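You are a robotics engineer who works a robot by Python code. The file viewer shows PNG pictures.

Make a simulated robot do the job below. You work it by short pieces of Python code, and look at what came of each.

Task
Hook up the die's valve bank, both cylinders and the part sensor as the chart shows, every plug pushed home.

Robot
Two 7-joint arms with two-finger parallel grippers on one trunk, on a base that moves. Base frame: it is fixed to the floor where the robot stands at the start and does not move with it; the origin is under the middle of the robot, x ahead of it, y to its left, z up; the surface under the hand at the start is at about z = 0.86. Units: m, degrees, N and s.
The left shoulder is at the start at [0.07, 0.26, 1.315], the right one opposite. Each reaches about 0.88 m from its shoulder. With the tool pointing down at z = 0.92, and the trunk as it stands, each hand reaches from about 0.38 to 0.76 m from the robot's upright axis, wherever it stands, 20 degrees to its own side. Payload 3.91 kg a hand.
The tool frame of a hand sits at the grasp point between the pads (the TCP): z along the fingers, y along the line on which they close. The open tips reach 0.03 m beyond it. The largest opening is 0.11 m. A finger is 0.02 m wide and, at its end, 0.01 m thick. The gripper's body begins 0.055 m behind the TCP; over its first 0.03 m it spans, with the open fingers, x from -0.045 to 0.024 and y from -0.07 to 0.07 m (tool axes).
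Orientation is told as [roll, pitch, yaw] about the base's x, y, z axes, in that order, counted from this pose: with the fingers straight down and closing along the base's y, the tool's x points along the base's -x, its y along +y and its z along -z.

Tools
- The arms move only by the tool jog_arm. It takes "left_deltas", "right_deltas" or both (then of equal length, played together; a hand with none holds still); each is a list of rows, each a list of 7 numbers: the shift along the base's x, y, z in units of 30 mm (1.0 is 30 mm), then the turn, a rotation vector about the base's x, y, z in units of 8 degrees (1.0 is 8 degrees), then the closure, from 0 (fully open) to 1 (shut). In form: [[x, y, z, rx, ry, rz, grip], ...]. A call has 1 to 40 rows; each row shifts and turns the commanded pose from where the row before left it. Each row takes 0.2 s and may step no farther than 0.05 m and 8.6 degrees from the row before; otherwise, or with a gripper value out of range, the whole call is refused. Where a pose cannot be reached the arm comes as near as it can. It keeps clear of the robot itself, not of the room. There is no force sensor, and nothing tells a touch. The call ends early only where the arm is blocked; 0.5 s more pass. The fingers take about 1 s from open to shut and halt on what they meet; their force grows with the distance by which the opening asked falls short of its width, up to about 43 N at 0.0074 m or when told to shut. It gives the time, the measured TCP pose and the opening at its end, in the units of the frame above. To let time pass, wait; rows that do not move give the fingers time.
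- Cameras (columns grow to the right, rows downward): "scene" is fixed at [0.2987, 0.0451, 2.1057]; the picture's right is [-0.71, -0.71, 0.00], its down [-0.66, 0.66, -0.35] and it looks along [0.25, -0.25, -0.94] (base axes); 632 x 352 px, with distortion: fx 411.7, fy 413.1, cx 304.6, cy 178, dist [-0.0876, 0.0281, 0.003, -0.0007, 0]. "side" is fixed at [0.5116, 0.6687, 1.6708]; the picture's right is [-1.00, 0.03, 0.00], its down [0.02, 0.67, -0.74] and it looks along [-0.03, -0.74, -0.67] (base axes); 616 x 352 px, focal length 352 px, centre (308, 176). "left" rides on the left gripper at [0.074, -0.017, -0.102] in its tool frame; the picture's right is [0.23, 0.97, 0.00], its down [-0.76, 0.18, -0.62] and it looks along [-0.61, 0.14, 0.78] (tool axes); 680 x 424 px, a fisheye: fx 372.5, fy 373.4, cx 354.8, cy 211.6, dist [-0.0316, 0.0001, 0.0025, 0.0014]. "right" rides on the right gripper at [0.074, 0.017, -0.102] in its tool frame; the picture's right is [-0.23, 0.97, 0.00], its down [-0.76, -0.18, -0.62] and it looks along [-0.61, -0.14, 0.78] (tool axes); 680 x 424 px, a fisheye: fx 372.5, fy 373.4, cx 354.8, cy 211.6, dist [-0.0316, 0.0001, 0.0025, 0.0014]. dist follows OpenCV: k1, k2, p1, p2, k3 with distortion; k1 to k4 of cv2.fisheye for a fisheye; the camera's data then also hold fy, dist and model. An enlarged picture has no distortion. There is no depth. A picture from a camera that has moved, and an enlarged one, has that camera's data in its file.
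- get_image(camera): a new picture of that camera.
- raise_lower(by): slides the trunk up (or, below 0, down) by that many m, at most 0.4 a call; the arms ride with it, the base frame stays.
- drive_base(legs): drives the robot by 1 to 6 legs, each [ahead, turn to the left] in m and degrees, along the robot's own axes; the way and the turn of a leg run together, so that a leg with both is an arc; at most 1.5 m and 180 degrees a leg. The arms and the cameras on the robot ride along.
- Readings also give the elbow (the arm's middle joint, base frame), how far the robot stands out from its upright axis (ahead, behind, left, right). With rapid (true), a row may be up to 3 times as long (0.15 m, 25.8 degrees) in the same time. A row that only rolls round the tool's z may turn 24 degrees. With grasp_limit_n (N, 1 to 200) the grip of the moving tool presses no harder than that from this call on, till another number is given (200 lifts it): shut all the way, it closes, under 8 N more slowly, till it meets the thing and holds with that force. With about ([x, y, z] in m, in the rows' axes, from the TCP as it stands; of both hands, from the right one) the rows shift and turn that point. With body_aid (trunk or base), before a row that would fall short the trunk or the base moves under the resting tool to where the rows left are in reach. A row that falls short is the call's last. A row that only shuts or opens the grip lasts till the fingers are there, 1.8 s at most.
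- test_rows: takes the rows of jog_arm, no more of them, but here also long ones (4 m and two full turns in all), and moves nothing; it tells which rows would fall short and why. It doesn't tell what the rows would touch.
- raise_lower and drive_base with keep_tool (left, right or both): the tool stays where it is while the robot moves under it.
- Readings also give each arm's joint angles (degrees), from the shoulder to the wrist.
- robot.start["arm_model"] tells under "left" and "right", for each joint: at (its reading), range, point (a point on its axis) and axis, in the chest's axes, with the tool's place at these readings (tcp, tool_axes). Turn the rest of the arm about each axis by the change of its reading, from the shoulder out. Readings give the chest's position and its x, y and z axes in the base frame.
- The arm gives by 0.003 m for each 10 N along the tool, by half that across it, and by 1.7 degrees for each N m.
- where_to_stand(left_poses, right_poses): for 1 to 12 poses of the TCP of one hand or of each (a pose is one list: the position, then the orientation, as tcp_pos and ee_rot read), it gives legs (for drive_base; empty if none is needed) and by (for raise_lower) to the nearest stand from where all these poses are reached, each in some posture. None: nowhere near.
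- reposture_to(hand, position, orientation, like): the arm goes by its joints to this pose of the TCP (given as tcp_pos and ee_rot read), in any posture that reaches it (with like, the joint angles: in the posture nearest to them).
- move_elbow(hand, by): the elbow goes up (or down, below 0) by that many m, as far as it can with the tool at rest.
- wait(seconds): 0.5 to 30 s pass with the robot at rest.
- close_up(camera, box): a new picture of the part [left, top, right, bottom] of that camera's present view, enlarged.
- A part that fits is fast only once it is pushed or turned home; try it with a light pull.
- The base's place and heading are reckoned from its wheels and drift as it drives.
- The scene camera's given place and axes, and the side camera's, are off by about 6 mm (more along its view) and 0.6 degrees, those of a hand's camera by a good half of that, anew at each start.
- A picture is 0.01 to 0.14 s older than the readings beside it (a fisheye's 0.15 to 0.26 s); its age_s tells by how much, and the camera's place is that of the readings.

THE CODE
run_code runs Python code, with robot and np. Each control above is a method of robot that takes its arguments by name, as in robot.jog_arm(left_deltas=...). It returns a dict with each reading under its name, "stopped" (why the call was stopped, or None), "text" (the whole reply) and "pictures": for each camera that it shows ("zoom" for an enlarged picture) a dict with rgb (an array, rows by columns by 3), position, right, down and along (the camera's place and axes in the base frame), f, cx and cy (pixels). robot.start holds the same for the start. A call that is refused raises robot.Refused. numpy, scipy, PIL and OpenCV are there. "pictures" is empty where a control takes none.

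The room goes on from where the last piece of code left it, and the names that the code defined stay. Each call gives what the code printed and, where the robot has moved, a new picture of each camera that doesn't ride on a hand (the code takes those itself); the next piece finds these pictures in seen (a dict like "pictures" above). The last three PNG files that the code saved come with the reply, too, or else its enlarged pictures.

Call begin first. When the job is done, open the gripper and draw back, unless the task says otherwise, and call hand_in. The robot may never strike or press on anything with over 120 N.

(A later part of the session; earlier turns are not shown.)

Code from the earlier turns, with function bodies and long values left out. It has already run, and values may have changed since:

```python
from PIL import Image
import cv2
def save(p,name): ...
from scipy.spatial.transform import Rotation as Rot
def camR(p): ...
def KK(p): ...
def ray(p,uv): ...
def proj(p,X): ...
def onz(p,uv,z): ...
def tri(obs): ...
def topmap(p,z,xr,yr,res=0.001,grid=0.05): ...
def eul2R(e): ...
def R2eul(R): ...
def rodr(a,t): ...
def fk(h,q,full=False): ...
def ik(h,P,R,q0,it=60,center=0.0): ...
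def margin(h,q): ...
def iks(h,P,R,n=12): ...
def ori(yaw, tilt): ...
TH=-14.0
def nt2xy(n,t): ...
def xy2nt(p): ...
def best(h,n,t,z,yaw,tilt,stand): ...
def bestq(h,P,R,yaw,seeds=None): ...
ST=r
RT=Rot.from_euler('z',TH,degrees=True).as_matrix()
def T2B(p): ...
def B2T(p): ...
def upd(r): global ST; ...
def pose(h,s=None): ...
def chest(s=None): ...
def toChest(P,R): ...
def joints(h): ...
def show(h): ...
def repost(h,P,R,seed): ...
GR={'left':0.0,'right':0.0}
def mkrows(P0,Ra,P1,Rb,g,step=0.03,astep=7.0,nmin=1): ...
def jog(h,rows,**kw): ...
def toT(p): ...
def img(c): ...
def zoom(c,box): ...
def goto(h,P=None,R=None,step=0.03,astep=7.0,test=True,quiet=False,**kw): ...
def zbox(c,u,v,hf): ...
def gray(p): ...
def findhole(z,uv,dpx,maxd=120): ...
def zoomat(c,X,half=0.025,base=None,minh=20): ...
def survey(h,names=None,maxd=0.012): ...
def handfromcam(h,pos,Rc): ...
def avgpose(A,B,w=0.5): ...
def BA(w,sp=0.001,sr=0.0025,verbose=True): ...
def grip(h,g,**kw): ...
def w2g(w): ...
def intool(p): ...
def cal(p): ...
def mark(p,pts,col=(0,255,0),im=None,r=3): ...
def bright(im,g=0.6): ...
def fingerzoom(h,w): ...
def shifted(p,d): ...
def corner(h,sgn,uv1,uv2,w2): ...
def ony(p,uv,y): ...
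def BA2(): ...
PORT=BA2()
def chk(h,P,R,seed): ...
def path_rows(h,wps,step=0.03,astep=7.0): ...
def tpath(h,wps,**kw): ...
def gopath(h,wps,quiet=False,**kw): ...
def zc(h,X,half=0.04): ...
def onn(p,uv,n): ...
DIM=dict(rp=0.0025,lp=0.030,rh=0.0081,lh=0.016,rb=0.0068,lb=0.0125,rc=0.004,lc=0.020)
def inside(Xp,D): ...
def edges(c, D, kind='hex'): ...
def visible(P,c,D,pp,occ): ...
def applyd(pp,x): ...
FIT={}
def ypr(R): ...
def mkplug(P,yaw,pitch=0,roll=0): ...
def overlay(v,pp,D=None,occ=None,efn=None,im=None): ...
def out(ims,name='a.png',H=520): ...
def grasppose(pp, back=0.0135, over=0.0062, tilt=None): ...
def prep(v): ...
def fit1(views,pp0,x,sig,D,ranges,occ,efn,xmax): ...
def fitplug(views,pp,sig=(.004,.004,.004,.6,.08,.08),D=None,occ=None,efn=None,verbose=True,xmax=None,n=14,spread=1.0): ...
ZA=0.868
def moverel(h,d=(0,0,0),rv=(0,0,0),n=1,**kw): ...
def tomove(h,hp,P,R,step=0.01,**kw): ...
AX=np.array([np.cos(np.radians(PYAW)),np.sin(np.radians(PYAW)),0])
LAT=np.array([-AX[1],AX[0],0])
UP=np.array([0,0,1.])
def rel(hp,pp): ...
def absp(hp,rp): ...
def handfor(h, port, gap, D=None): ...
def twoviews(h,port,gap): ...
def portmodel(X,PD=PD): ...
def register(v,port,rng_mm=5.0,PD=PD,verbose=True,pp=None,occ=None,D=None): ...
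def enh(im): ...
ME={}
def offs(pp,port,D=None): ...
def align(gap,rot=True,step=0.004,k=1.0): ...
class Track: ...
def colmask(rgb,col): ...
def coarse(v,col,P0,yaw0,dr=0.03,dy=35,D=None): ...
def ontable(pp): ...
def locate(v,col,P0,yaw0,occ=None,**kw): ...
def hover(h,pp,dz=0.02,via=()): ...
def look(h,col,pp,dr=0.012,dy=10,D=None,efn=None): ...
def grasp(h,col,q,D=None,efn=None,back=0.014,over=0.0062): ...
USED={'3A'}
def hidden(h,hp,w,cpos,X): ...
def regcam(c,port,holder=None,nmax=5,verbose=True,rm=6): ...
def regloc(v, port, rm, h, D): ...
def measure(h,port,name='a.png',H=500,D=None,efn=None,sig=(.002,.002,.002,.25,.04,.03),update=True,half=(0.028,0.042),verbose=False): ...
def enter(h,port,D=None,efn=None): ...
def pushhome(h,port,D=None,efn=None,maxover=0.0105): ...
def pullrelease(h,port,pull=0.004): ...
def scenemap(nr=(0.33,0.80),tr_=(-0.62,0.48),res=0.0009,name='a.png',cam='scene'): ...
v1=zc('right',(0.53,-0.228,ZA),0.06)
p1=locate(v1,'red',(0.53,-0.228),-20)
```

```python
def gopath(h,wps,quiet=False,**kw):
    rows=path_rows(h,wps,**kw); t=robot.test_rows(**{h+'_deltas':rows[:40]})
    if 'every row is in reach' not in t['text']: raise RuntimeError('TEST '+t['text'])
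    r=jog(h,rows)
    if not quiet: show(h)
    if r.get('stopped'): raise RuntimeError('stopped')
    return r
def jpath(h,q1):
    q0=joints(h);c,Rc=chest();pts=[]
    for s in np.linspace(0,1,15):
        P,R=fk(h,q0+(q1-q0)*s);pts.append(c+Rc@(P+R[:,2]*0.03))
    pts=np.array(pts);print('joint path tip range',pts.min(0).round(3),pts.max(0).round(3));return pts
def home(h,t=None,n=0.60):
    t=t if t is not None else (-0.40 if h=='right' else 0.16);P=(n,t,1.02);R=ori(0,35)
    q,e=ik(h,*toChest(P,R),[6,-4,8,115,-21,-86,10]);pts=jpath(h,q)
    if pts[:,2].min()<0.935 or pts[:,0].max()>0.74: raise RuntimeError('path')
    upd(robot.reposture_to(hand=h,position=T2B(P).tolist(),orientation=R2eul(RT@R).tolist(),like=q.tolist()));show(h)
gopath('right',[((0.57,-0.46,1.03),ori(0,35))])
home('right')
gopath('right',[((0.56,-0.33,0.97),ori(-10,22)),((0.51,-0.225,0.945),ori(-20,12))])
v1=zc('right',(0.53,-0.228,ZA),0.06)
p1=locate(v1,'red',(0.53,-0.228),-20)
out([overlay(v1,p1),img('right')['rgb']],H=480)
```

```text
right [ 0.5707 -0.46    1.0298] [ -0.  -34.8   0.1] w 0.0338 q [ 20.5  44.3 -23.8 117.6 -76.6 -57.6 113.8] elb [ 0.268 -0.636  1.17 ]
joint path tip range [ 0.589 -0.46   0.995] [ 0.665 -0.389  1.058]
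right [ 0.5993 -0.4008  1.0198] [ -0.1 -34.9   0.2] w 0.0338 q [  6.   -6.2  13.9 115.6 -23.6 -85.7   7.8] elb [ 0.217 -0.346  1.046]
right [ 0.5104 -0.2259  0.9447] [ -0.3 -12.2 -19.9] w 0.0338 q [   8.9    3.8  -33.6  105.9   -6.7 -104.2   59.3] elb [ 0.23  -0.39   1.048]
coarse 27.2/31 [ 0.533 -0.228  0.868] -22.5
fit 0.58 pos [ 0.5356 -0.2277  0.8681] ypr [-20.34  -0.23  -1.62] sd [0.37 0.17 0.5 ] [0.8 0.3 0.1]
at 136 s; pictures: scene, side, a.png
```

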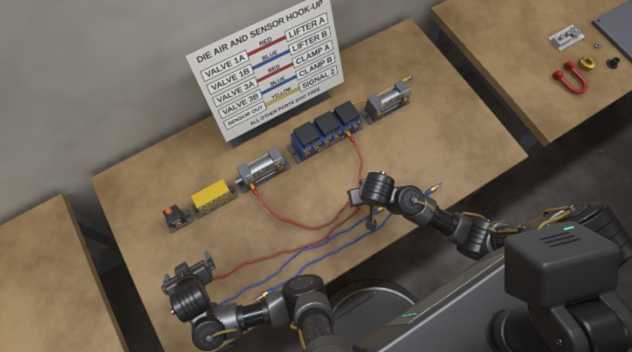

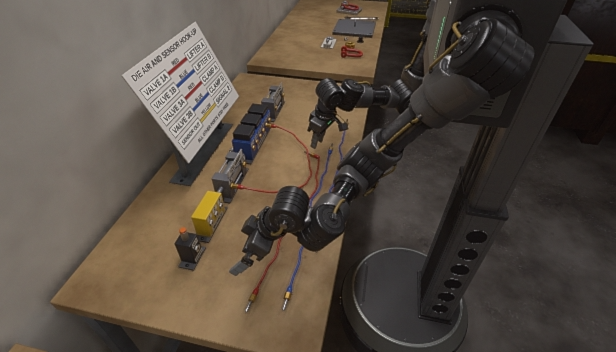

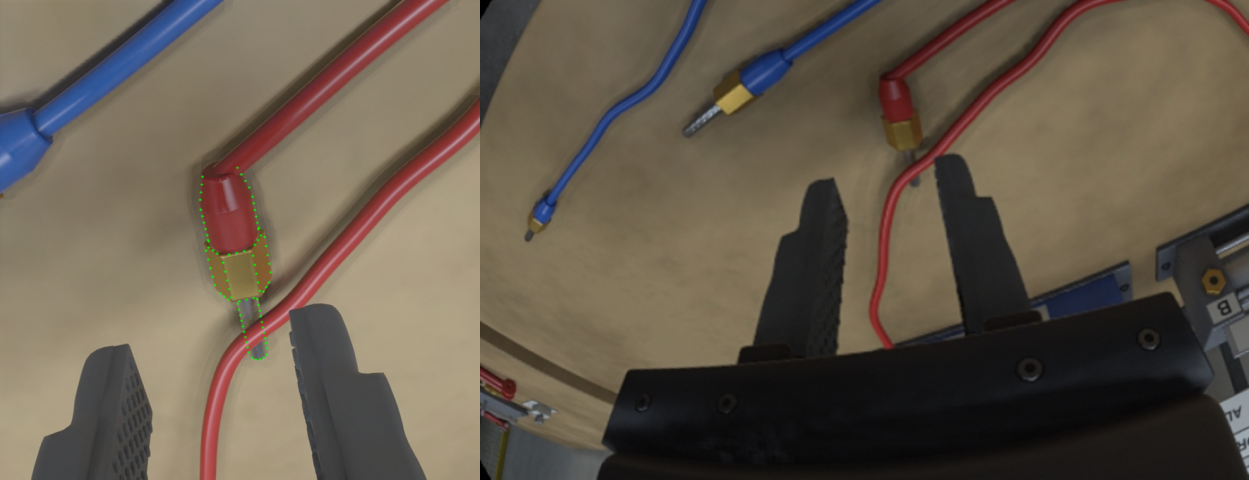

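```python
def footprint(v,q,w,back=0.014,z=0.868,half=0.045):
    G,RG=grasppose(ontable(q),back);res=0.0002;c=q[0];xr=(c[0]-half,c[0]+half);yr=(c[1]-half,c[1]+half)
    im=topmap(v,z,xr,yr,res,0)
    for sg in (-1,1):
        pts=np.array([G+RG@[x,sg*y,0.025] for x,y in ((-.01,w/2),(.01,w/2),(.01,w/2+.011),(-.01,w/2+.011))])
        cv2.polylines(im,[np.c_[(yr[1]-pts[:,1])/res,(xr[1]-pts[:,0])/res].round().astype(np.int32)],True,(0,255,0),1)
    return im
GR['right']=w2g(0.026)
G,RG=grasppose(ontable(p1));gopath('right',[(G+[0,0,0.02],RG)],step=0.015)
q=look('right','red',p1)
out([footprint(v1,p1,0.026),overlay(ME['hv'],q,occ=ME['hocc'])],H=450)
```

```text
right [ 0.5185 -0.2198  0.9113] [  0.3  -5.6 -20.5] w 0.0259 q [   8.5   -1.2  -26.7   97.    -5.8 -101.1   52.4] elb [ 0.231 -0.357  1.05 ]
coarse 27.1/31 [ 0.5326 -0.2237  0.868 ] -20.34
fit 0.61 pos [ 0.5334 -0.2241  0.8673] ypr [-20.32  -1.13   0.77] sd [0.34 0.18 0.47] [0.8 0.3 0.1]
in tool [-10.3   1.   45.5]
at 137 s; pictures: scene, side, a.png
```

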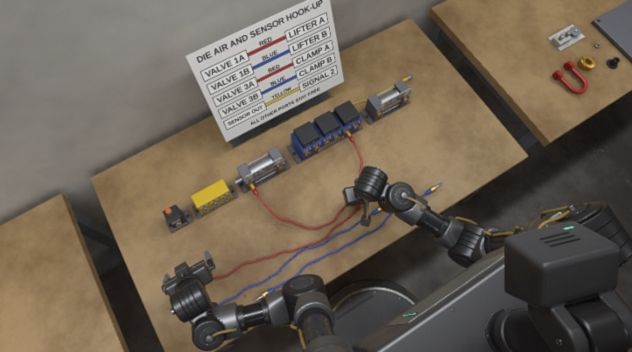

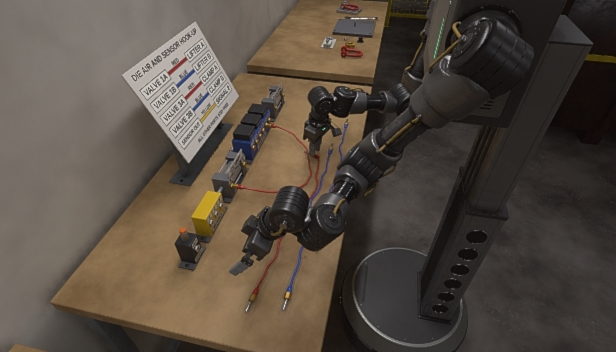

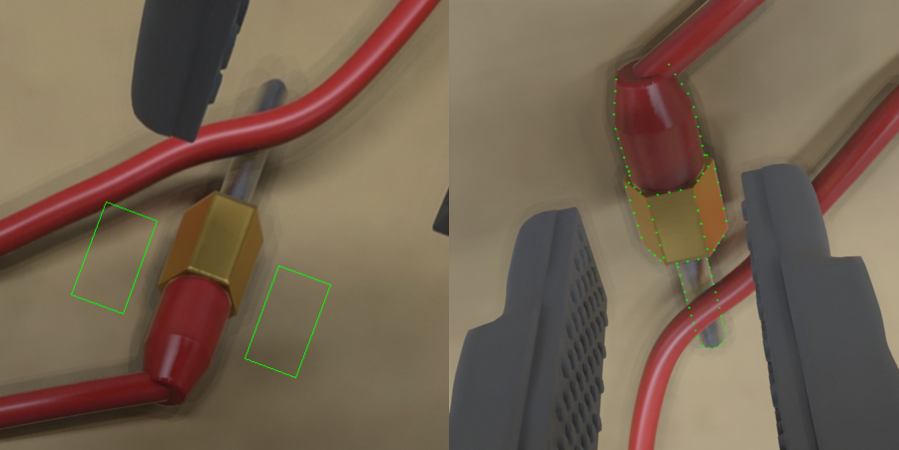

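```python
GR['right']=w2g(0.0225)
G,RG=grasppose(ontable(q),0.015); tomove('right',ME['hv']['hp'],G+[0,0,0.013],RG); jog('right',[[0,0,0,0,0,0,GR['right']]])
q=look('right','red',q,0.005,5)
p=grasp('right','red',q,back=0.015); show('right')
```

```text
coarse 26.7/31 [ 0.5324 -0.2271  0.868 ] -25.32
fit 0.62 pos [ 0.5359 -0.2259  0.8691] ypr [-20.15  -0.43  -0.13] sd [0.35 0.19 0.43] [0.8 0.3 0.1]
in tool [-14.5  -1.3  37.7]
coarse 26.6/31 [ 0.5319 -0.2269  0.868 ] -25.15
fit 0.65 pos [ 0.5344 -0.2257  0.8689] ypr [-20.16  -0.63   0.37] sd [0.34 0.18 0.39] [0.8 0.3 0.1]
in tool [-14.6  -0.1  24.8]
residual [-0.4  0.2  0.4]
width 0.0157
fit 0.62 pos [ 0.5344 -0.2257  0.8689] ypr [-19.94  -0.69  -0.43] sd [0.39 0.22 0.45] [0.9 0.3 0.2]
hold [-14.7   0.1  24.3]
right [ 0.5174 -0.2204  0.8915] [  0.2  -5.8 -20. ] w 0.0157 q [  8.3  -0.6 -27.6  93.9  -5.9 -97.5  52.8] elb [ 0.23  -0.362  1.051]
at 139 s; pictures: scene, side, a.png
```

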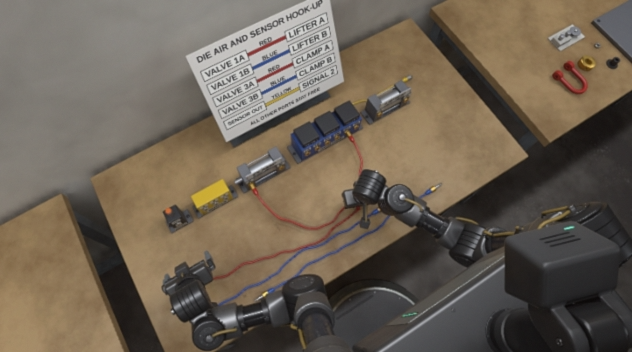

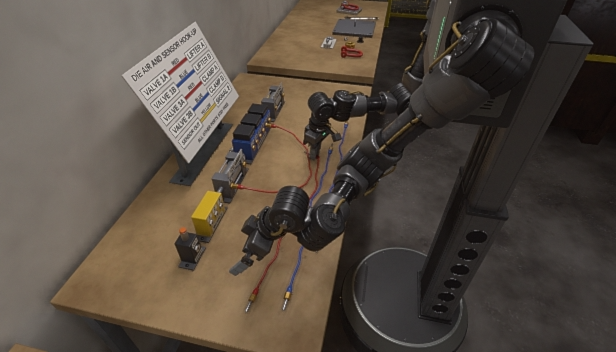

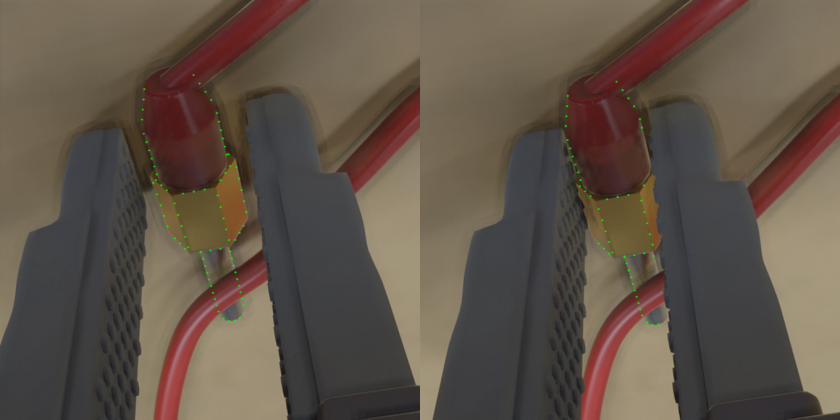

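```python
P,R=handfor('right','LA',0.02);P0,Ra=pose('right');f=p[1][:,0]
gopath('right',[(P0-f*0.024+UP*0.002,Ra),(P0-f*0.024+UP*0.03,Ra),((0.52,-0.30,0.935),ori(-30,6)),((0.58,-0.42,0.935),ori(-15,6)),((0.63,P[1],P[2]),R),(P,R)],step=0.015,astep=6)
tpath('left',[((0.60,0.15,1.0),ori(-30,35)),((0.63,-0.22,0.98),ori(-75,45))])
out([img('right')['rgb']],H=300)
```

```text
right [ 0.6586 -0.4448  0.9322] [-0.  -6.5 -1.4] w 0.0157 q [ 24.8   2.3  10.9  76.8 -15.9 -95.4   5.5] elb [ 0.334 -0.4    1.092]
19 left hand would fall short: row 1, 2, 3, 4, 5, 6, 7, 8, 9, 10, 11, 12, 13, 14, 15, 16, 17, 18, 19 (row 1: the arm would meet the robot's body; short by 0.016 m and 3.0 degrees; another posture of the arm reaches the last pose; with body_aid the robot looks for a place from which the rows are in reach)
at 145 s; pictures: scene, side, a.png
```

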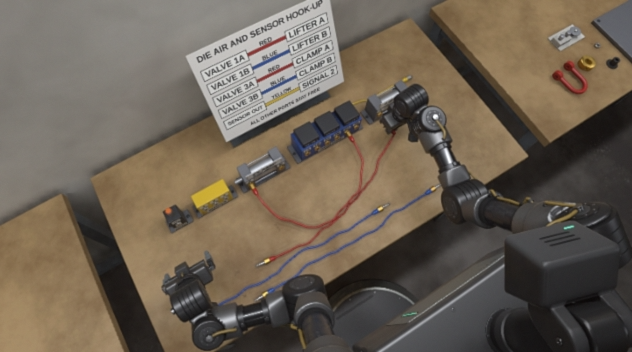

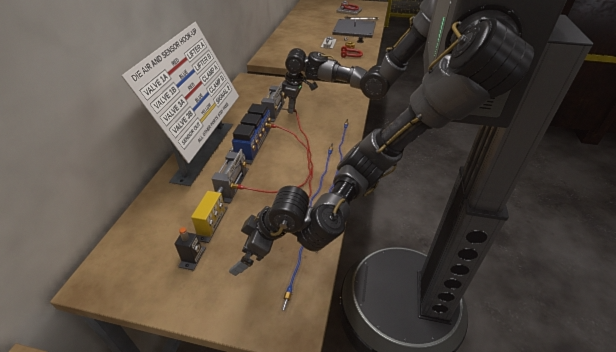

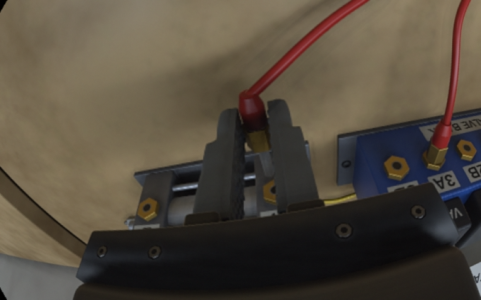

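```python
home('left',0.18)
gopath('left',[((0.61,0.05,1.0),ori(-30,38)),((0.63,-0.24,0.98),ori(-75,45))])
measure('right','LA'); align(0.006); measure('right','LA')
```

```text
joint path tip range [0.599 0.18  0.965] [0.622 0.301 0.996]
left [0.6    0.1795 1.019 ] [  0.1 -34.7  -0. ] w 0.1099 q [  7.5 -10.1  22.7 115.8 -24.9 -86.4   0.6] elb [0.226 0.084 1.052]
Traceback (most recent call last):
  File "code54", line 3, in <module>
    gopath('left',[((0.61,0.05,1.0),ori(-30,38)),((0.63,-0.24,0.98),ori(-75,45))])
    ~~~~~~^^^^^^^^^^^^^^^^^^^^^^^^^^^^^^^^^^^^^^^^^^^^^^^^^^^^^^^^^^^^^^^^^^^^^^^^
  File "code50", line 4, in gopath
    if 'every row is in reach' not in t['text']: raise RuntimeError('TEST '+t['text'])
                                                 ^^^^^^^^^^^^^^^^^^^^^^^^^^^^^^^^^^^^^
RuntimeError: TEST left hand would fall short: row 2, 3, 4, 5, 6, 7, 8, 9, 10, 11, 12, 13, 14, 15 (row 2: the arm would meet the robot's body; short by 0.017 m and 4.0 degrees; another posture of the arm reaches the last pose; with body_aid the robot looks for a place from which the rows are in reach)
at 147 s; pictures: scene, side
```

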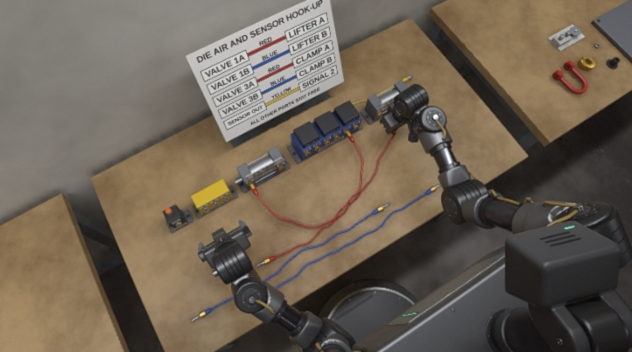

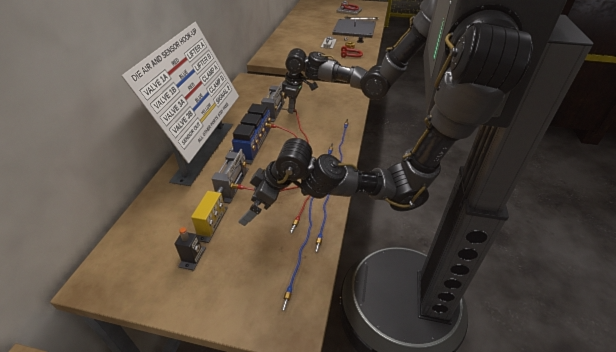

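```python
def rpost(h,P,R,seed,zmin=0.935,nmax=0.76):
    q,e=ik(h,*toChest(P,R),seed,center=0.1);print('ik',q.round(),round(e,4));pts=jpath(h,q)
    if e>0.002 or pts[:,2].min()<zmin or pts[:,0].max()>nmax: raise RuntimeError('path')
    upd(robot.reposture_to(hand=h,position=T2B(P).tolist(),orientation=R2eul(RT@R).tolist(),like=q.tolist()));show(h)
OUT=[55,25,-75,90,-45,-20,70]
rpost('left',(0.60,0.0,1.02),ori(-60,40),OUT)
gopath('left',[((0.63,-0.24,0.98),ori(-75,45))])
measure('right','LA'); align(0.006); measure('right','LA')
```

```text
ik [ 51.  40. -72. 105. -45. -23.  70.] 0.0
joint path tip range [ 0.61  -0.094  0.995] [0.742 0.179 1.172]
left [ 0.6003 -0.0006  1.0192] [  0.1 -39.9 -60. ] w 0.1099 q [ 49.7  39.4 -70.  104.7 -45.9 -23.6  69.1] elb [0.399 0.355 1.227]
left [ 0.6308 -0.2395  0.9804] [ -0.1 -45.  -75. ] w 0.1099 q [ 53.1   4.9 -75.9  67.5 -39.5 -14.4  50.8] elb [0.458 0.141 1.2  ]
LA gap 17.0 lat -1.67 up -0.98 | yaw err -0.7 pitch 0.7 | fit 0.64 [-16.   -0.2  26. ] 3BLB LA3BLB  r20:4.2/0.0mm l72:3.8/0.0mm
move [11.3  0.9  1.6] [0.  0.7 0.7]
LA gap 7.5 lat 1.41 up 0.22 | yaw err 0.4 pitch 0.0 | fit 0.61 [-16.   -0.1  25.9] 3BLB LA3B2B  r34:4.2/0.0mm l72:3.6/0.0mm
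at 154 s; pictures: scene, side, a.png
```

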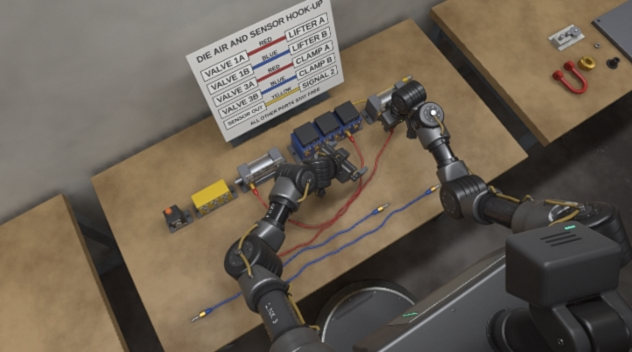

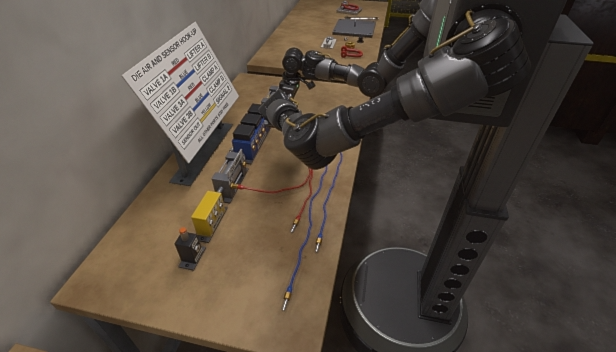

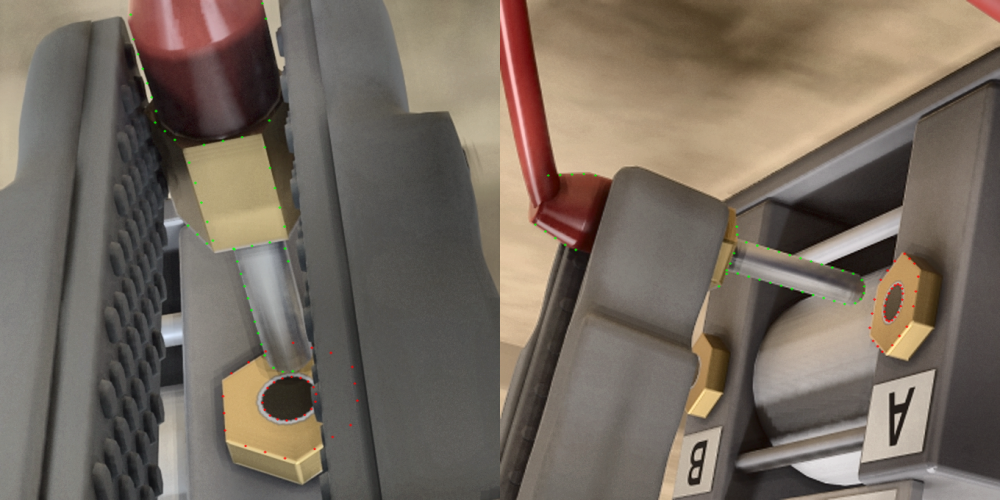

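```python
def pushhome(h,port,D=None,efn=None,maxover=0.009):
    D=D or DIM;dep0=-ME['e'][0]/1000;cmd=D['lp']-0.005-dep0
    moverel(h,AX*cmd,n=5);e,a=measure(h,port,D=D,efn=efn,sig=(.002,.001,.001,.05,.02,.02));dep=-e[0]/1000
    tr=Track(h,port,D);sd=1 if h=='right' else -1
    tr.pts['dev']=PORT[port]+AX*0.007+UP*0.02+LAT*0.012*sd;last=0;stall=0;b_=0
    for i in range(9):
        st=0.003 if dep+b_<D['lp']-0.002 else 0.002
        moverel(h,AX*st,n=2);cmd+=st;b_=tr('+%d'%(st*1000))/1000;over=dep0+cmd-dep-b_
        stall=stall+1 if b_-last<0.0004 else 0;last=b_
        if (stall and dep+b_>D['lp']-0.0015 and over>0.006) or over>maxover: break
    print('depth %.1f overtravel %.1f'%((dep+b_)*1000,over*1000));ME.update(over=over,tr=tr,b=b_)
    return dep+b_>D['lp']-0.0015
def finish(h,port,D=None,efn=None):
    return enter(h,port,D,efn) and pushhome(h,port,D,efn) and pullrelease(h,port)
print(finish('right','LA'))
```

```text
move [ 4.5 -1.5 -0.2] [ 0.  0. -0.]
LA gap 2.9 lat 0.37 up -0.06 | yaw err 0.3 pitch -0.1 | fit 0.61 [-15.9  -0.1  25.8] 3BLB LA3B2B  r31:4.1/0.1mm l62:3.5/0.0mm
move [10.9 -0.5  0.1] [-0. -0. -0.]
LA gap -7.7 lat -0.29 up 0.09 | yaw err 0.2 pitch -0.2 | fit 0.60 [-15.8  -0.1  25.7] 3BLB LA3B2B  r29:3.8/0.2mm l59:3.4/0.1mm
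LA gap -19.2 lat -0.26 up -0.07 | yaw err 0.2 pitch -0.4 | fit 0.58 [-15.9  -0.2  25.7] 3BLB LA3B2B  r31:3.5/0.0mm l59:3.0/0.1mm
+3 boot 3.97 finger 3.72 (dev 0.10) tcp [ 700.2 -446.7  935.5] pitch -5.6
+3 boot 6.68 finger 6.36 (dev 0.05) tcp [ 703.3 -445.1  935.2] pitch -5.5
+3 boot 58.65 finger 58.30 (dev -48.23) tcp [ 706.9 -446.8  934.8] pitch -5.5
+2 boot 58.35 finger 58.23 (dev -47.24) tcp [ 707.  -446.7  935. ] pitch -5.2
+2 boot 58.20 finger 58.15 (dev -46.61) tcp [ 707.1 -446.7  935.1] pitch -5.1
+2 boot 58.00 finger 57.96 (dev -45.68) tcp [ 707.2 -446.7  935.1] pitch -5.0
+2 boot 57.84 finger 57.80 (dev -44.91) tcp [ 707.3 -446.8  935.1] pitch -4.8
+2 boot 57.62 finger 57.76 (dev -43.97) tcp [ 708.3 -446.   934.5] pitch -4.1
+2 boot 57.70 finger 58.04 (dev -43.84) tcp [ 708.6 -446.   934.4] pitch -4.1
depth 76.9 overtravel -31.1
STOPPED: stopped in row 4 (right hand): the arm was blocked; the commanded pose is now the measured one
pull boot 11.07 finger 16.52 (dev 2.54) tcp [ 715.  -444.9  934.1] pitch -0.5
back boot 10.10 finger 15.41 (dev 5.92) tcp [ 715. -445.  934.] pitch -0.3
IT MOVED
False
at 165 s; pictures: scene, side, a.png
```

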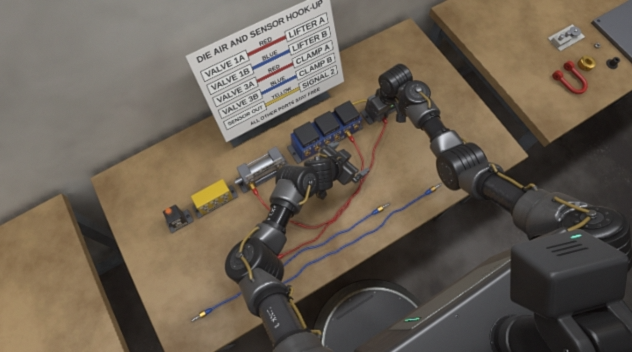

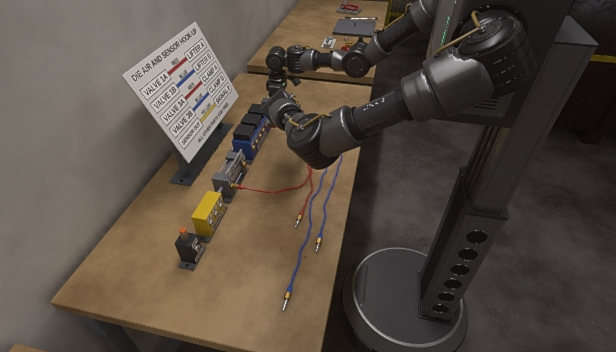

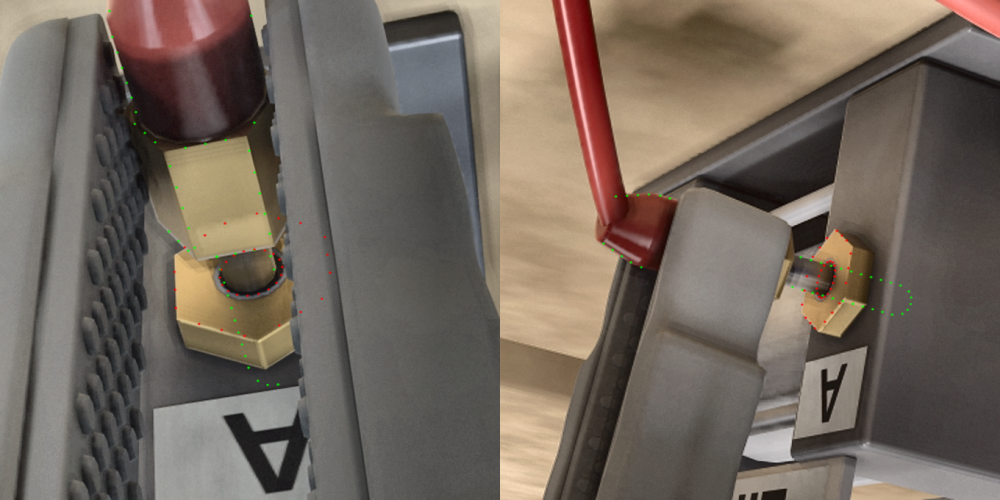

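```python
tr=ME['tr']
print(ST['text'][:900])
moverel('right',-AX*0.005,n=2);tr('unload')
v=zc('left',PORT['LA']-AX*0.015,0.05);v2=zc('right',PORT['LA']-AX*0.015,0.04)
out([enh(v['rgb']),enh(v2['rgb'])],H=500);show('right');print(chest()[0],ST['robot x, y, heading'])
```

```text
time: 165.3
left_tcp_pos: [0.5481, -0.3864, 0.984]
left_ee_rot: [0.4, -45.2, -89.4]
left_gripper_width: 0.1099
left_joint angles: [53.0, 5.0, -75.8, 67.8, -39.5, -14.5, 50.9]
left_elbow: [0.48, 0.0272, 1.1997]
right_tcp_pos: [0.5861, -0.6048, 0.934]
right_ee_rot: [0.0, -0.3, -14.5]
right_gripper_width: 0.0157
right_joint angles: [40.4, 5.1, 5.7, 48.5, -12.9, -89.1, 5.2]
right_elbow: [0.2994, -0.5096, 1.1563]
right joints allow a turn about the tool's z of: [240.0, -230.0]
trunk travel left (down, up): [-0.932, 0.008]
robot x, y, heading: [0.0436, -0.1355, -15.0]
stands out: [0.684, 0.284, 0.341, 0.375]
chest position: [0.0401, -0.133, 1.4213]
chest axes: [[0.9675, -0.2528, 0.006], [0.2528, 0.9675, -0.0012], [-0.0055, 0.0027, 1.0]]
unload boot 13.63 finger 16.53 (dev 3.22) tcp [ 715.  -445.   933.9] pitch -0.5
right [ 0.715  -0.445   0.9339] [ 0.  -0.5 -0.5] w 0.0157 q [ 39.6   5.    6.   50.2 -13.1 -89.8   5.3] elb [ 0.41  -0.418  1.15 ]
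[ 0.0739 -0.1183  1.4213] [0.0439, -0.1356, -15.0]
at 166 s; pictures: scene, side, a.png
```

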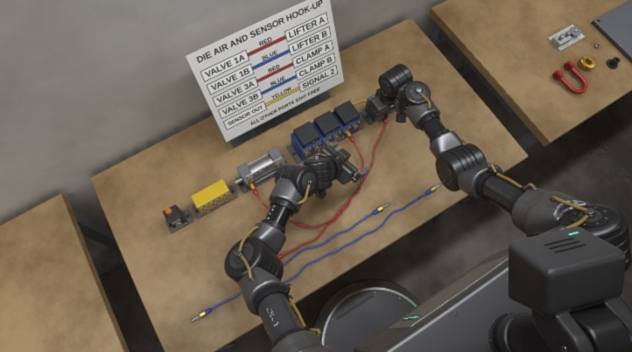

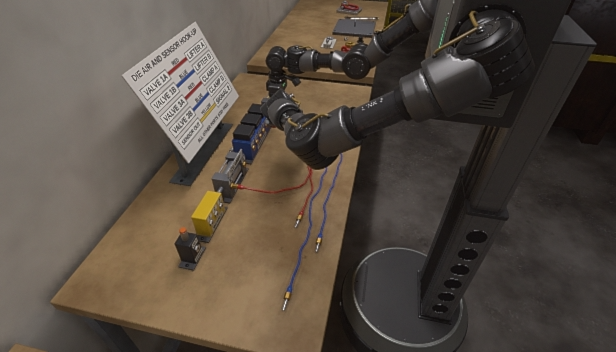

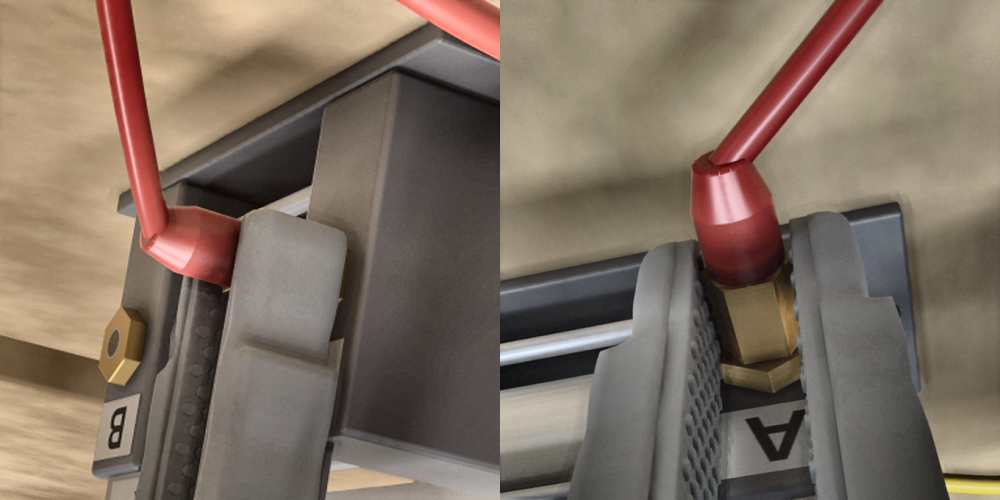

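```python
moverel('right',-AX*0.003,n=2);tr('-3')
moverel('right',-AX*0.003,n=2);tr('-3')
moverel('right',AX*0.002,n=2)
grip('right',w2g(0.028));moverel('right',-AX*0.006+UP*0.008,n=2);moverel('right',-AX*0.034+UP*0.026,n=3);USED.add('LA');show('right')
out([enh(zc(c,PORT['LA']-AX*0.012,0.035)['rgb']) for c in ('left','right')],H=450)
fx,k=regcam('left','LA',nmax=5);fx,k=regcam('right','LA',nmax=5)
```

```text
-3 boot 13.79 finger 16.48 (dev 2.63) tcp [ 714.7 -445.   933.8] pitch -0.8
-3 boot 12.14 finger 16.54 (dev 2.00) tcp [ 714.5 -445.1  933.6] pitch -1.3
right [ 0.6783 -0.4475  0.9626] [ 0.  -1.4 -0.6] w 0.0282 q [  31.1    2.6   10.7   71.5  -15.4 -101.6    4.5] elb [ 0.37  -0.406  1.114]
regcam left ['3B', '2B', '2A', '1B'] d [0.7 1.  0.4] [-0.01 -0.02  0.05] res 0.3
regcam right ['3B', 'LB'] d [-1.6  0.8  0.2] [0.01 0.03 0.02] res 0.1
at 171 s; pictures: scene, side, a.png
```

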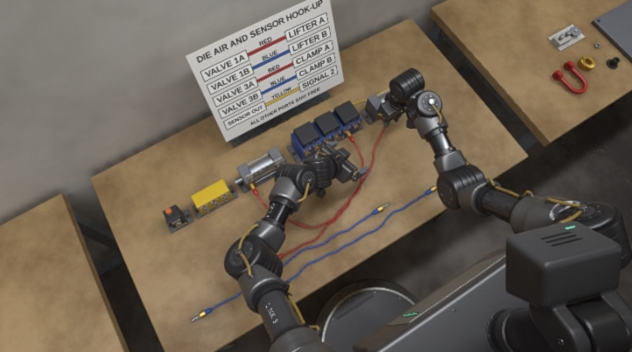

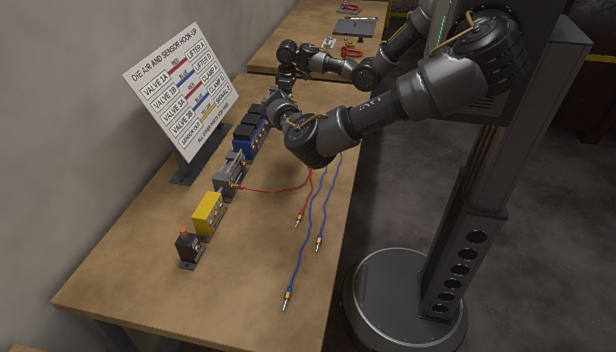

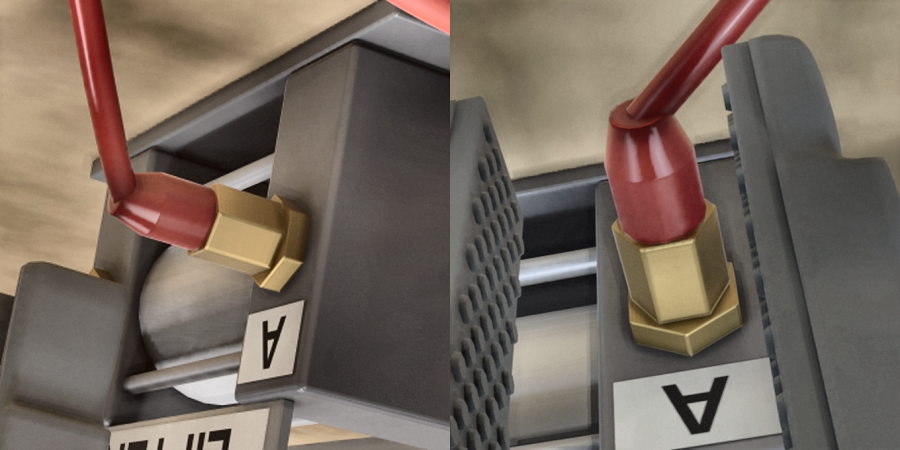

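```python
def pushhome(h,port,D=None,efn=None,over=0.008):
    D=D or DIM;dep0=-ME['e'][0]/1000
    assert 0.004<dep0<0.012
    total=D['lp']-dep0+over;P0=pose(h)[0];done=0;log=[]
    for st,n in ((total-over-0.004,6),(0.004,2),(0.003,2),(0.0025,2),(over-0.0055,2)):
        r=moverel(h,AX*st,n=n);done+=st;dep=dep0+(pose(h)[0]-P0)@AX;log.append('%.1f/%.1f'%((dep0+done)*1000,dep*1000))
        if r.get('stopped') or dep0+done-dep>over+0.002: print('early stop');break
    print('asked/reached depth',log,'pitch',R2eul(pose(h)[1])[1].round(1));ME['over']=float(np.clip(dep0+done-dep,0,over+0.003))
    return dep>D['lp']-0.003 and not r.get('stopped')
def pullrelease(h,port,pull=0.004,wopen=0.026,H=400):
    P0=pose(h)[0];moverel(h,-AX*(ME['over']+pull),n=4);d=(pose(h)[0]-P0)@AX;print('hand moved under pull %.1f mm'%(d*1000))
    moverel(h,AX*(pull+0.0005),n=2)
    if d<-0.002: print('IT MAY HAVE MOVED');return False
    grip(h,w2g(wopen));moverel(h,-AX*0.003+UP*0.014,n=2);moverel(h,-AX*0.03+UP*0.02,n=3);USED.add(port)
    o='left' if h=='right' else 'right'
    out([enh(zc(c,PORT[port]-AX*0.012,0.032)['rgb']) for c in (o,h)],'b.png',H=H);return True
gopath('left',[((0.58,0.02,1.04),ori(-45,35)),((0.50,0.22,1.08),ori(0,15))])
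gopath('right',[((0.62,-0.44,0.99),ori(0,25)),((0.58,-0.42,1.03),ori(0,35))])
rpost('right',(0.52,-0.40,1.05),ori(30,15),[70,50,-85,105,-60,-20,110])
```

```text
left [0.5013 0.2208 1.0796] [  0.1 -14.9   0.3] w 0.1099 q [  86.    57.8 -105.   130.5  -72.2  -27.6  160.6] elb [0.379 0.442 1.394]
right [ 0.5791 -0.4199  1.0284] [  0.3 -34.8  -0.1] w 0.0282 q [  4.4  -9.2  14.4 119.7  -0.6 -88.1 -16.9] elb [ 0.206 -0.326  1.05 ]
ik [ 78.  50. -99. 123. -65. -26. 126.] 0.0
joint path tip range [ 0.527 -0.421  1.005] [ 0.72  -0.123  1.261]
right [ 0.5194 -0.3996  1.0498] [ -0.1 -14.9  30.2] w 0.0282 q [ 75.7  50.7 -96.1 122.7 -67.6 -26.2 125.6] elb [ 0.396 -0.657  1.353]
at 181 s; pictures: scene, side
```

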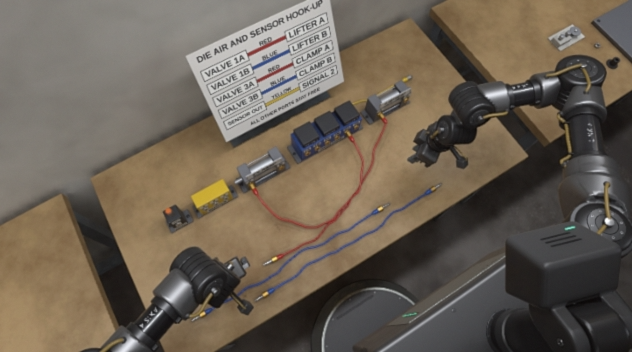

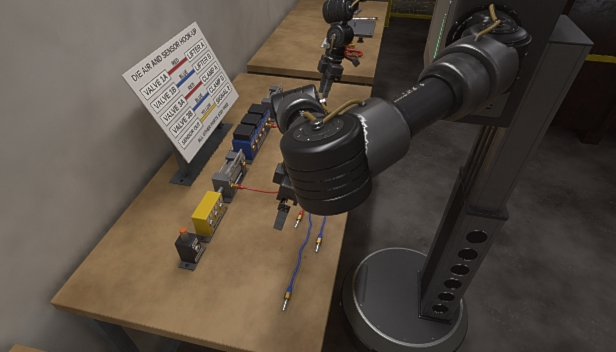

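```python
def turn(to):
    hd=ST['robot x, y, heading'][2]-TH; r=upd(robot.drive_base(legs=[[0,float(to-hd)]])); print(ST['robot x, y, heading'],chest()[0])
turn(25); show('left'); show('right')
GR['right']=w2g(0.03)
gopath('right',[((0.52,0.03,0.98),ori(80,10))])
v1=zc('right',(0.49,0.09,ZA),0.08)
p1=locate(v1,'red',(0.49,0.09),90,dr=0.04)
out([overlay(v1,p1),img('right')['rgb']],H=424)
```

```text
[0.0504, -0.1349, 11.6] [ 0.0782 -0.1182  1.4205]
left [0.3085 0.3726 1.079 ] [ -0.  -14.9  26.3] w 0.1099 q [  85.7   57.9 -104.9  130.3  -72.   -27.8  160.1] elb [0.102 0.515 1.396]
right [ 0.5982 -0.1768  1.0502] [ -0.3 -15.1  56.4] w 0.0282 q [ 75.7  50.7 -96.  122.7 -67.7 -26.2 125.5] elb [ 0.6   -0.464  1.352]
right [0.5215 0.0307 0.979 ] [ 0.3 -9.9 79.9] w 0.0304 q [ 70.6  14.1 -98.7  96.4 -68.7 -24.3 113.6] elb [ 0.597 -0.231  1.289]
coarse 26.3/31 [0.508 0.093 0.868] 85.0
fit 0.38 pos [0.5091 0.0918 0.8681] ypr [84.92  0.08  3.05] sd [0.13 0.46 0.59] [1.1 0.6 0.3]
at 186 s; pictures: scene, side, a.png
```

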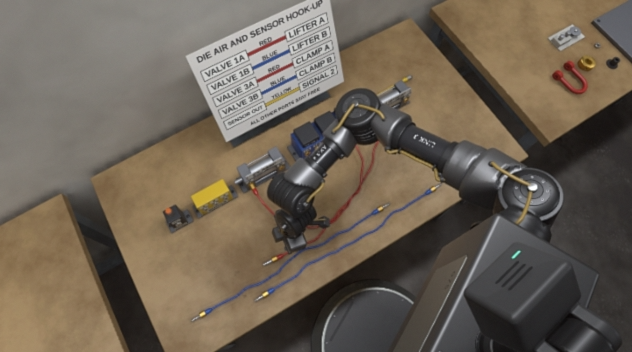

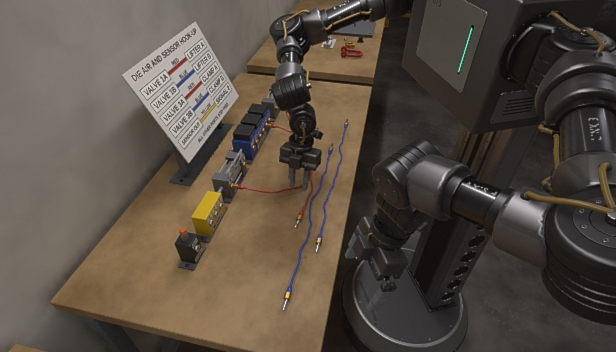

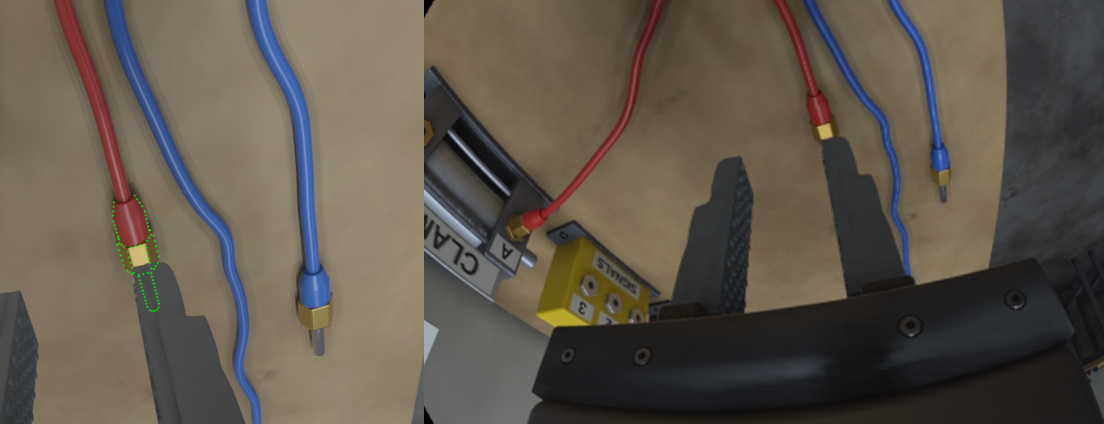

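```python
def pick(h,col,p1,w=0.025,via=(),D=None,efn=None,back=0.0145,over=0.0062):
    GR[h]=w2g(w);G,RG=grasppose(ontable(p1),back,over);gopath(h,list(via)+[(G+[0,0,0.025],RG)],step=0.015)
    q=look(h,col,p1,D=D,efn=efn)
    if FIT['score']<0.45: out([overlay(ME['hv'],q,D,ME['hocc'],efn)]);raise RuntimeError('poor fit')
    G,RG=grasppose(ontable(q),back,over);tomove(h,ME['hv']['hp'],G+[0,0,0.014],RG)
    q=look(h,col,q,0.005,5,D,efn)
    if FIT['score']<0.45: out([overlay(ME['hv'],q,D,ME['hocc'],efn)]);raise RuntimeError('poor fit')
    return grasp(h,col,q,D,efn,back,over)
p=pick('right','red',p1)
P,R=handfor('right','1A',0.02);P0,Ra=pose('right')
wp=[(P0+UP*0.05,Ra),((0.56,-0.02,0.95),ori(45,6)),((0.60,-0.11,0.95),ori(15,6)),((0.635,P[1],P[2]+0.005),R),(P,R)]
tpath('right',wp)
```

```text
right [0.5051 0.0733 0.9181] [-0.4 -6.  85. ] w 0.0255 q [  66.6    3.  -103.5   77.5  -64.2  -21.4  102.3] elb [ 0.562 -0.169  1.26 ]
coarse 28.6/31 [0.5141 0.0878 0.868 ] 74.92
fit 0.35 pos [0.5112 0.0908 0.8684] ypr [81.16 -0.27 -9.85] sd [0.12 0.42 0.56] [0.9 0.6 0.1]
in tool [-12.4  -3.2  51.5]
Traceback (most recent call last):
  File "code61", line 10, in <module>
    p=pick('right','red',p1)
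  File "code61", line 5, in pick
    if FIT['score']<0.45: out([overlay(ME['hv'],q,D,ME['hocc'],efn)]);raise RuntimeError('poor fit')
                                                                      ^^^^^^^^^^^^^^^^^^^^^^^^^^^^^^
RuntimeError: poor fit
at 187 s; pictures: scene, side, a.png
```

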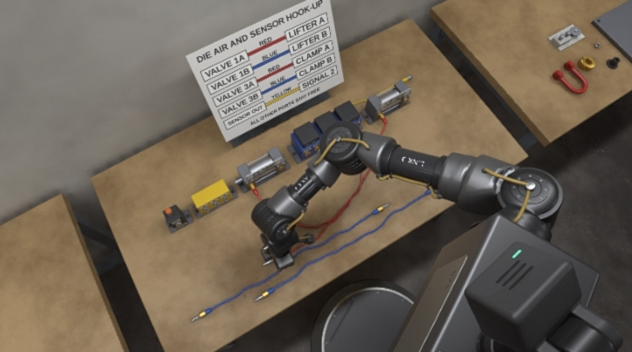

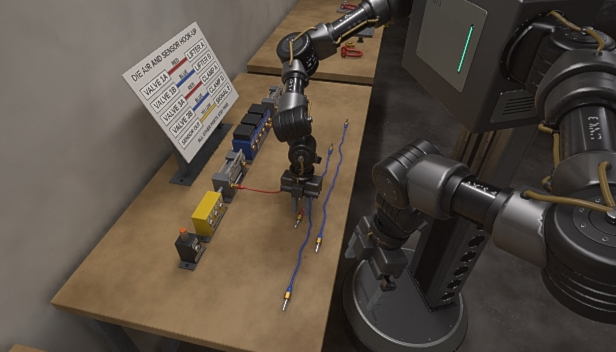

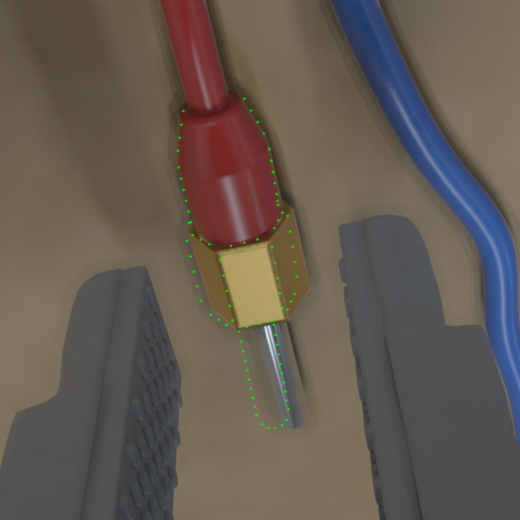

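```python
def coarse1(v,m,P0,y,dr,D):
    lo=-D['lh']-D['lc'];xs=np.linspace(lo+0.001,-D['lh']-0.001,7)
    ins=[(x,yy,z) for x in xs for yy,z in ((0,0.004),(-0.003,0.002),(0.003,0.002),(0,0))]+[(x,yy,0) for x in xs[3:] for yy in (-.0062,.0062)]+[(-D['lh']-0.001,0,0.0065)]*3
    outs=[(x,yy,0) for x in xs for yy in (-0.0082,0.0082)]+[(x,yy,0.007) for x in (-D['lh']+0.0015,-D['lh']+0.005,-0.005) for yy in (-.003,0,.003)]+[(lo-0.004,yy,0) for yy in (-.0058,.0058)]
    M=np.array(ins+outs);w=np.r_[np.ones(len(ins)),-np.ones(len(outs))]
    g=np.arange(-dr,dr+1e-6,0.0005 if dr<0.015 else 0.001);S=np.array([(a,b_,0) for a in g for b_ in g])+[P0[0],P0[1],ZA]
    R=Rot.from_euler('z',y,degrees=True).as_matrix()
    u=proj(v,(S[:,None]+(M@R.T)[None]).reshape(-1,3)).astype(np.float32).reshape(len(S),-1,2);s=cv2.remap(m,u[...,0].copy(),u[...,1].copy(),cv2.INTER_LINEAR)@w
    k=s>=s.max()-0.8;return s.max()/len(ins),S[k].mean(0)
def bestfit(v,col,P0,yaws,roll,dr,occ,D=None,efn=None,top=3):
    D=D or DIM;m=cv2.GaussianBlur(colmask(v['rgb'],col).astype(np.float32),(0,0),2)
    c=sorted([(*coarse1(v,m,P0,y,dr,D),y) for y in yaws],key=lambda r:-r[0])[:top];rs=[]
    for s,P,y in c:
        q=fitplug([v],mkplug(P,y,0,roll),sig=(.003,.003,.001,.4,.012,.06),occ=occ,spread=1.3,n=12,D=D,efn=efn,verbose=False);rs.append((FIT['score'],q))
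    s,q=max(rs,key=lambda r:r[0]);FIT['score']=s;print('fit %.2f (col %.2f)'%(s,c[0][0]),q[0],ypr(q[1]),end=' ');return q
def locate(v,col,P0,yaw0,occ=None,dr=0.03,dy=35,D=None,efn=None):
    q=bestfit(v,col,P0,np.arange(yaw0-dy,yaw0+dy+1,5),0,dr,occ,D,efn,5);print();return q
def look(h,col,pp,dr=0.012,dy=10,D=None,efn=None):
    v=zc(h,pp[0]-0.005*pp[1][:,0],0.04);occ=(*v['hp'],ST[h+'_gripper_width']);y=ypr(pp[1])
    q=bestfit(v,col,pp[0],y[0]+np.array([0,-0.4*dy,0.4*dy]),y[2],dr,occ,D,efn);ME.update(hv=v,hq=q,hocc=occ)
    print('in tool',(rel(v['hp'],q)[0]*1000).round(1));return q
p=pick('right','red',mkplug((0.510,0.091,ZA),85))
P,R=handfor('right','1A',0.02);P0,Ra=pose('right')
wp=[(P0+UP*0.05,Ra),((0.56,-0.02,0.95),ori(45,6)),((0.60,-0.11,0.95),ori(15,6)),((0.635,P[1],P[2]+0.005),R),(P,R)]
tpath('right',wp)
```

```text
right [0.509  0.0734 0.9161] [ 0.2 -6.2 84.9] w 0.0255 q [  66.5    3.3 -103.4   76.6  -63.6  -20.7  101.1] elb [ 0.565 -0.167  1.265]
fit 0.59 (col 0.85) [0.5104 0.091  0.8682] [85.73 -0.13 -0.42] in tool [-11.9   0.3  49.9]
fit 0.60 (col 0.85) [0.5076 0.0905 0.8686] [84.94 -0.1   2.99] in tool [-12.6   1.9  38.1]
fit 0.62 (col 0.86) [0.5083 0.0904 0.8688] [84.83 -0.45  0.46] in tool [-14.4   0.4  24.2]
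residual [-0.5 -0.2  1. ]
width 0.0155
fit 0.64 pos [0.5088 0.0906 0.8693] ypr [84.67 -0.46 -4.52] sd [0.12 0.39 0.42] [0.9 0.3 0.1]
hold [-14.6  -0.1  23.6]
17 every row is in reach
at 191 s; pictures: scene, side, a.png
```

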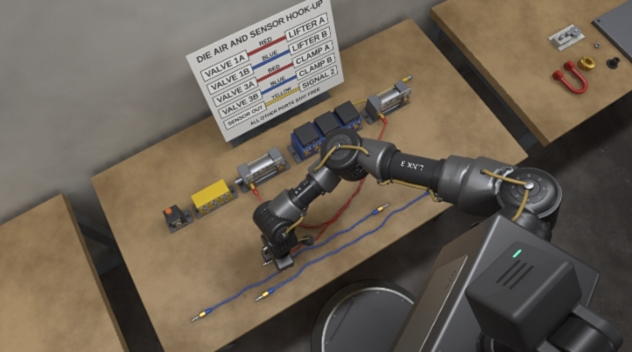

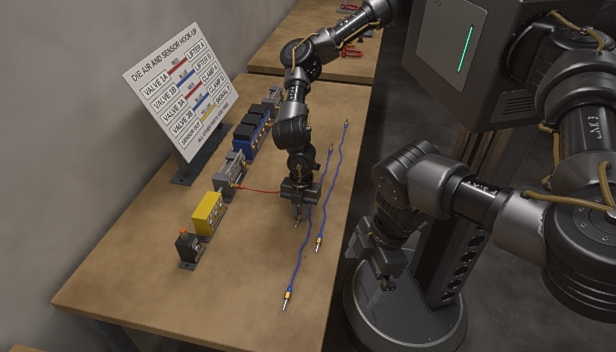

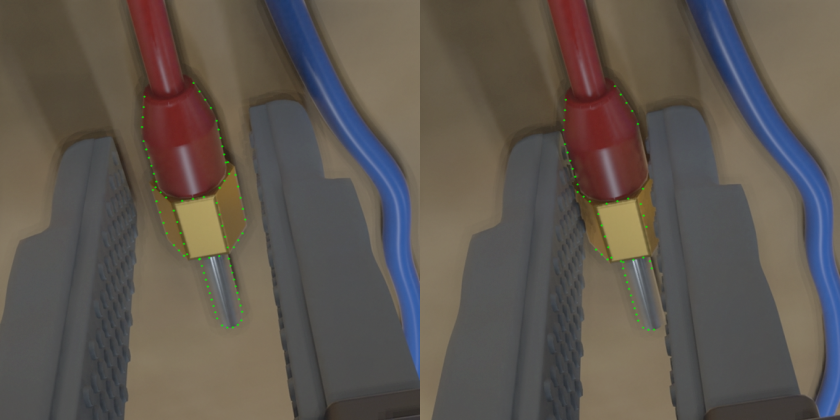

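```python
wp=[(P0+UP*0.06,Ra),((0.57,-0.02,1.03),ori(55,6)),((0.63,-0.14,1.03),ori(15,6)),((0.645,P[1],0.99),R),((0.65,P[1],P[2]),R),(P,R)]
gopath('right',wp,step=0.018,astep=6)
tpath('left',[((0.52,0.25,1.04),ori(-30,30)),((0.63,0.04,0.985),ori(-72,45))])
```

```text
right [ 0.6616 -0.1662  0.9317] [-0.1 -6.3 -0.4] w 0.0155 q [ 62.3  37.1 -89.8  87.9 -69.9 -27.2 162.5] elb [ 0.599 -0.384  1.27 ]
18 every row is in reach
at 197 s; pictures: scene, side
```

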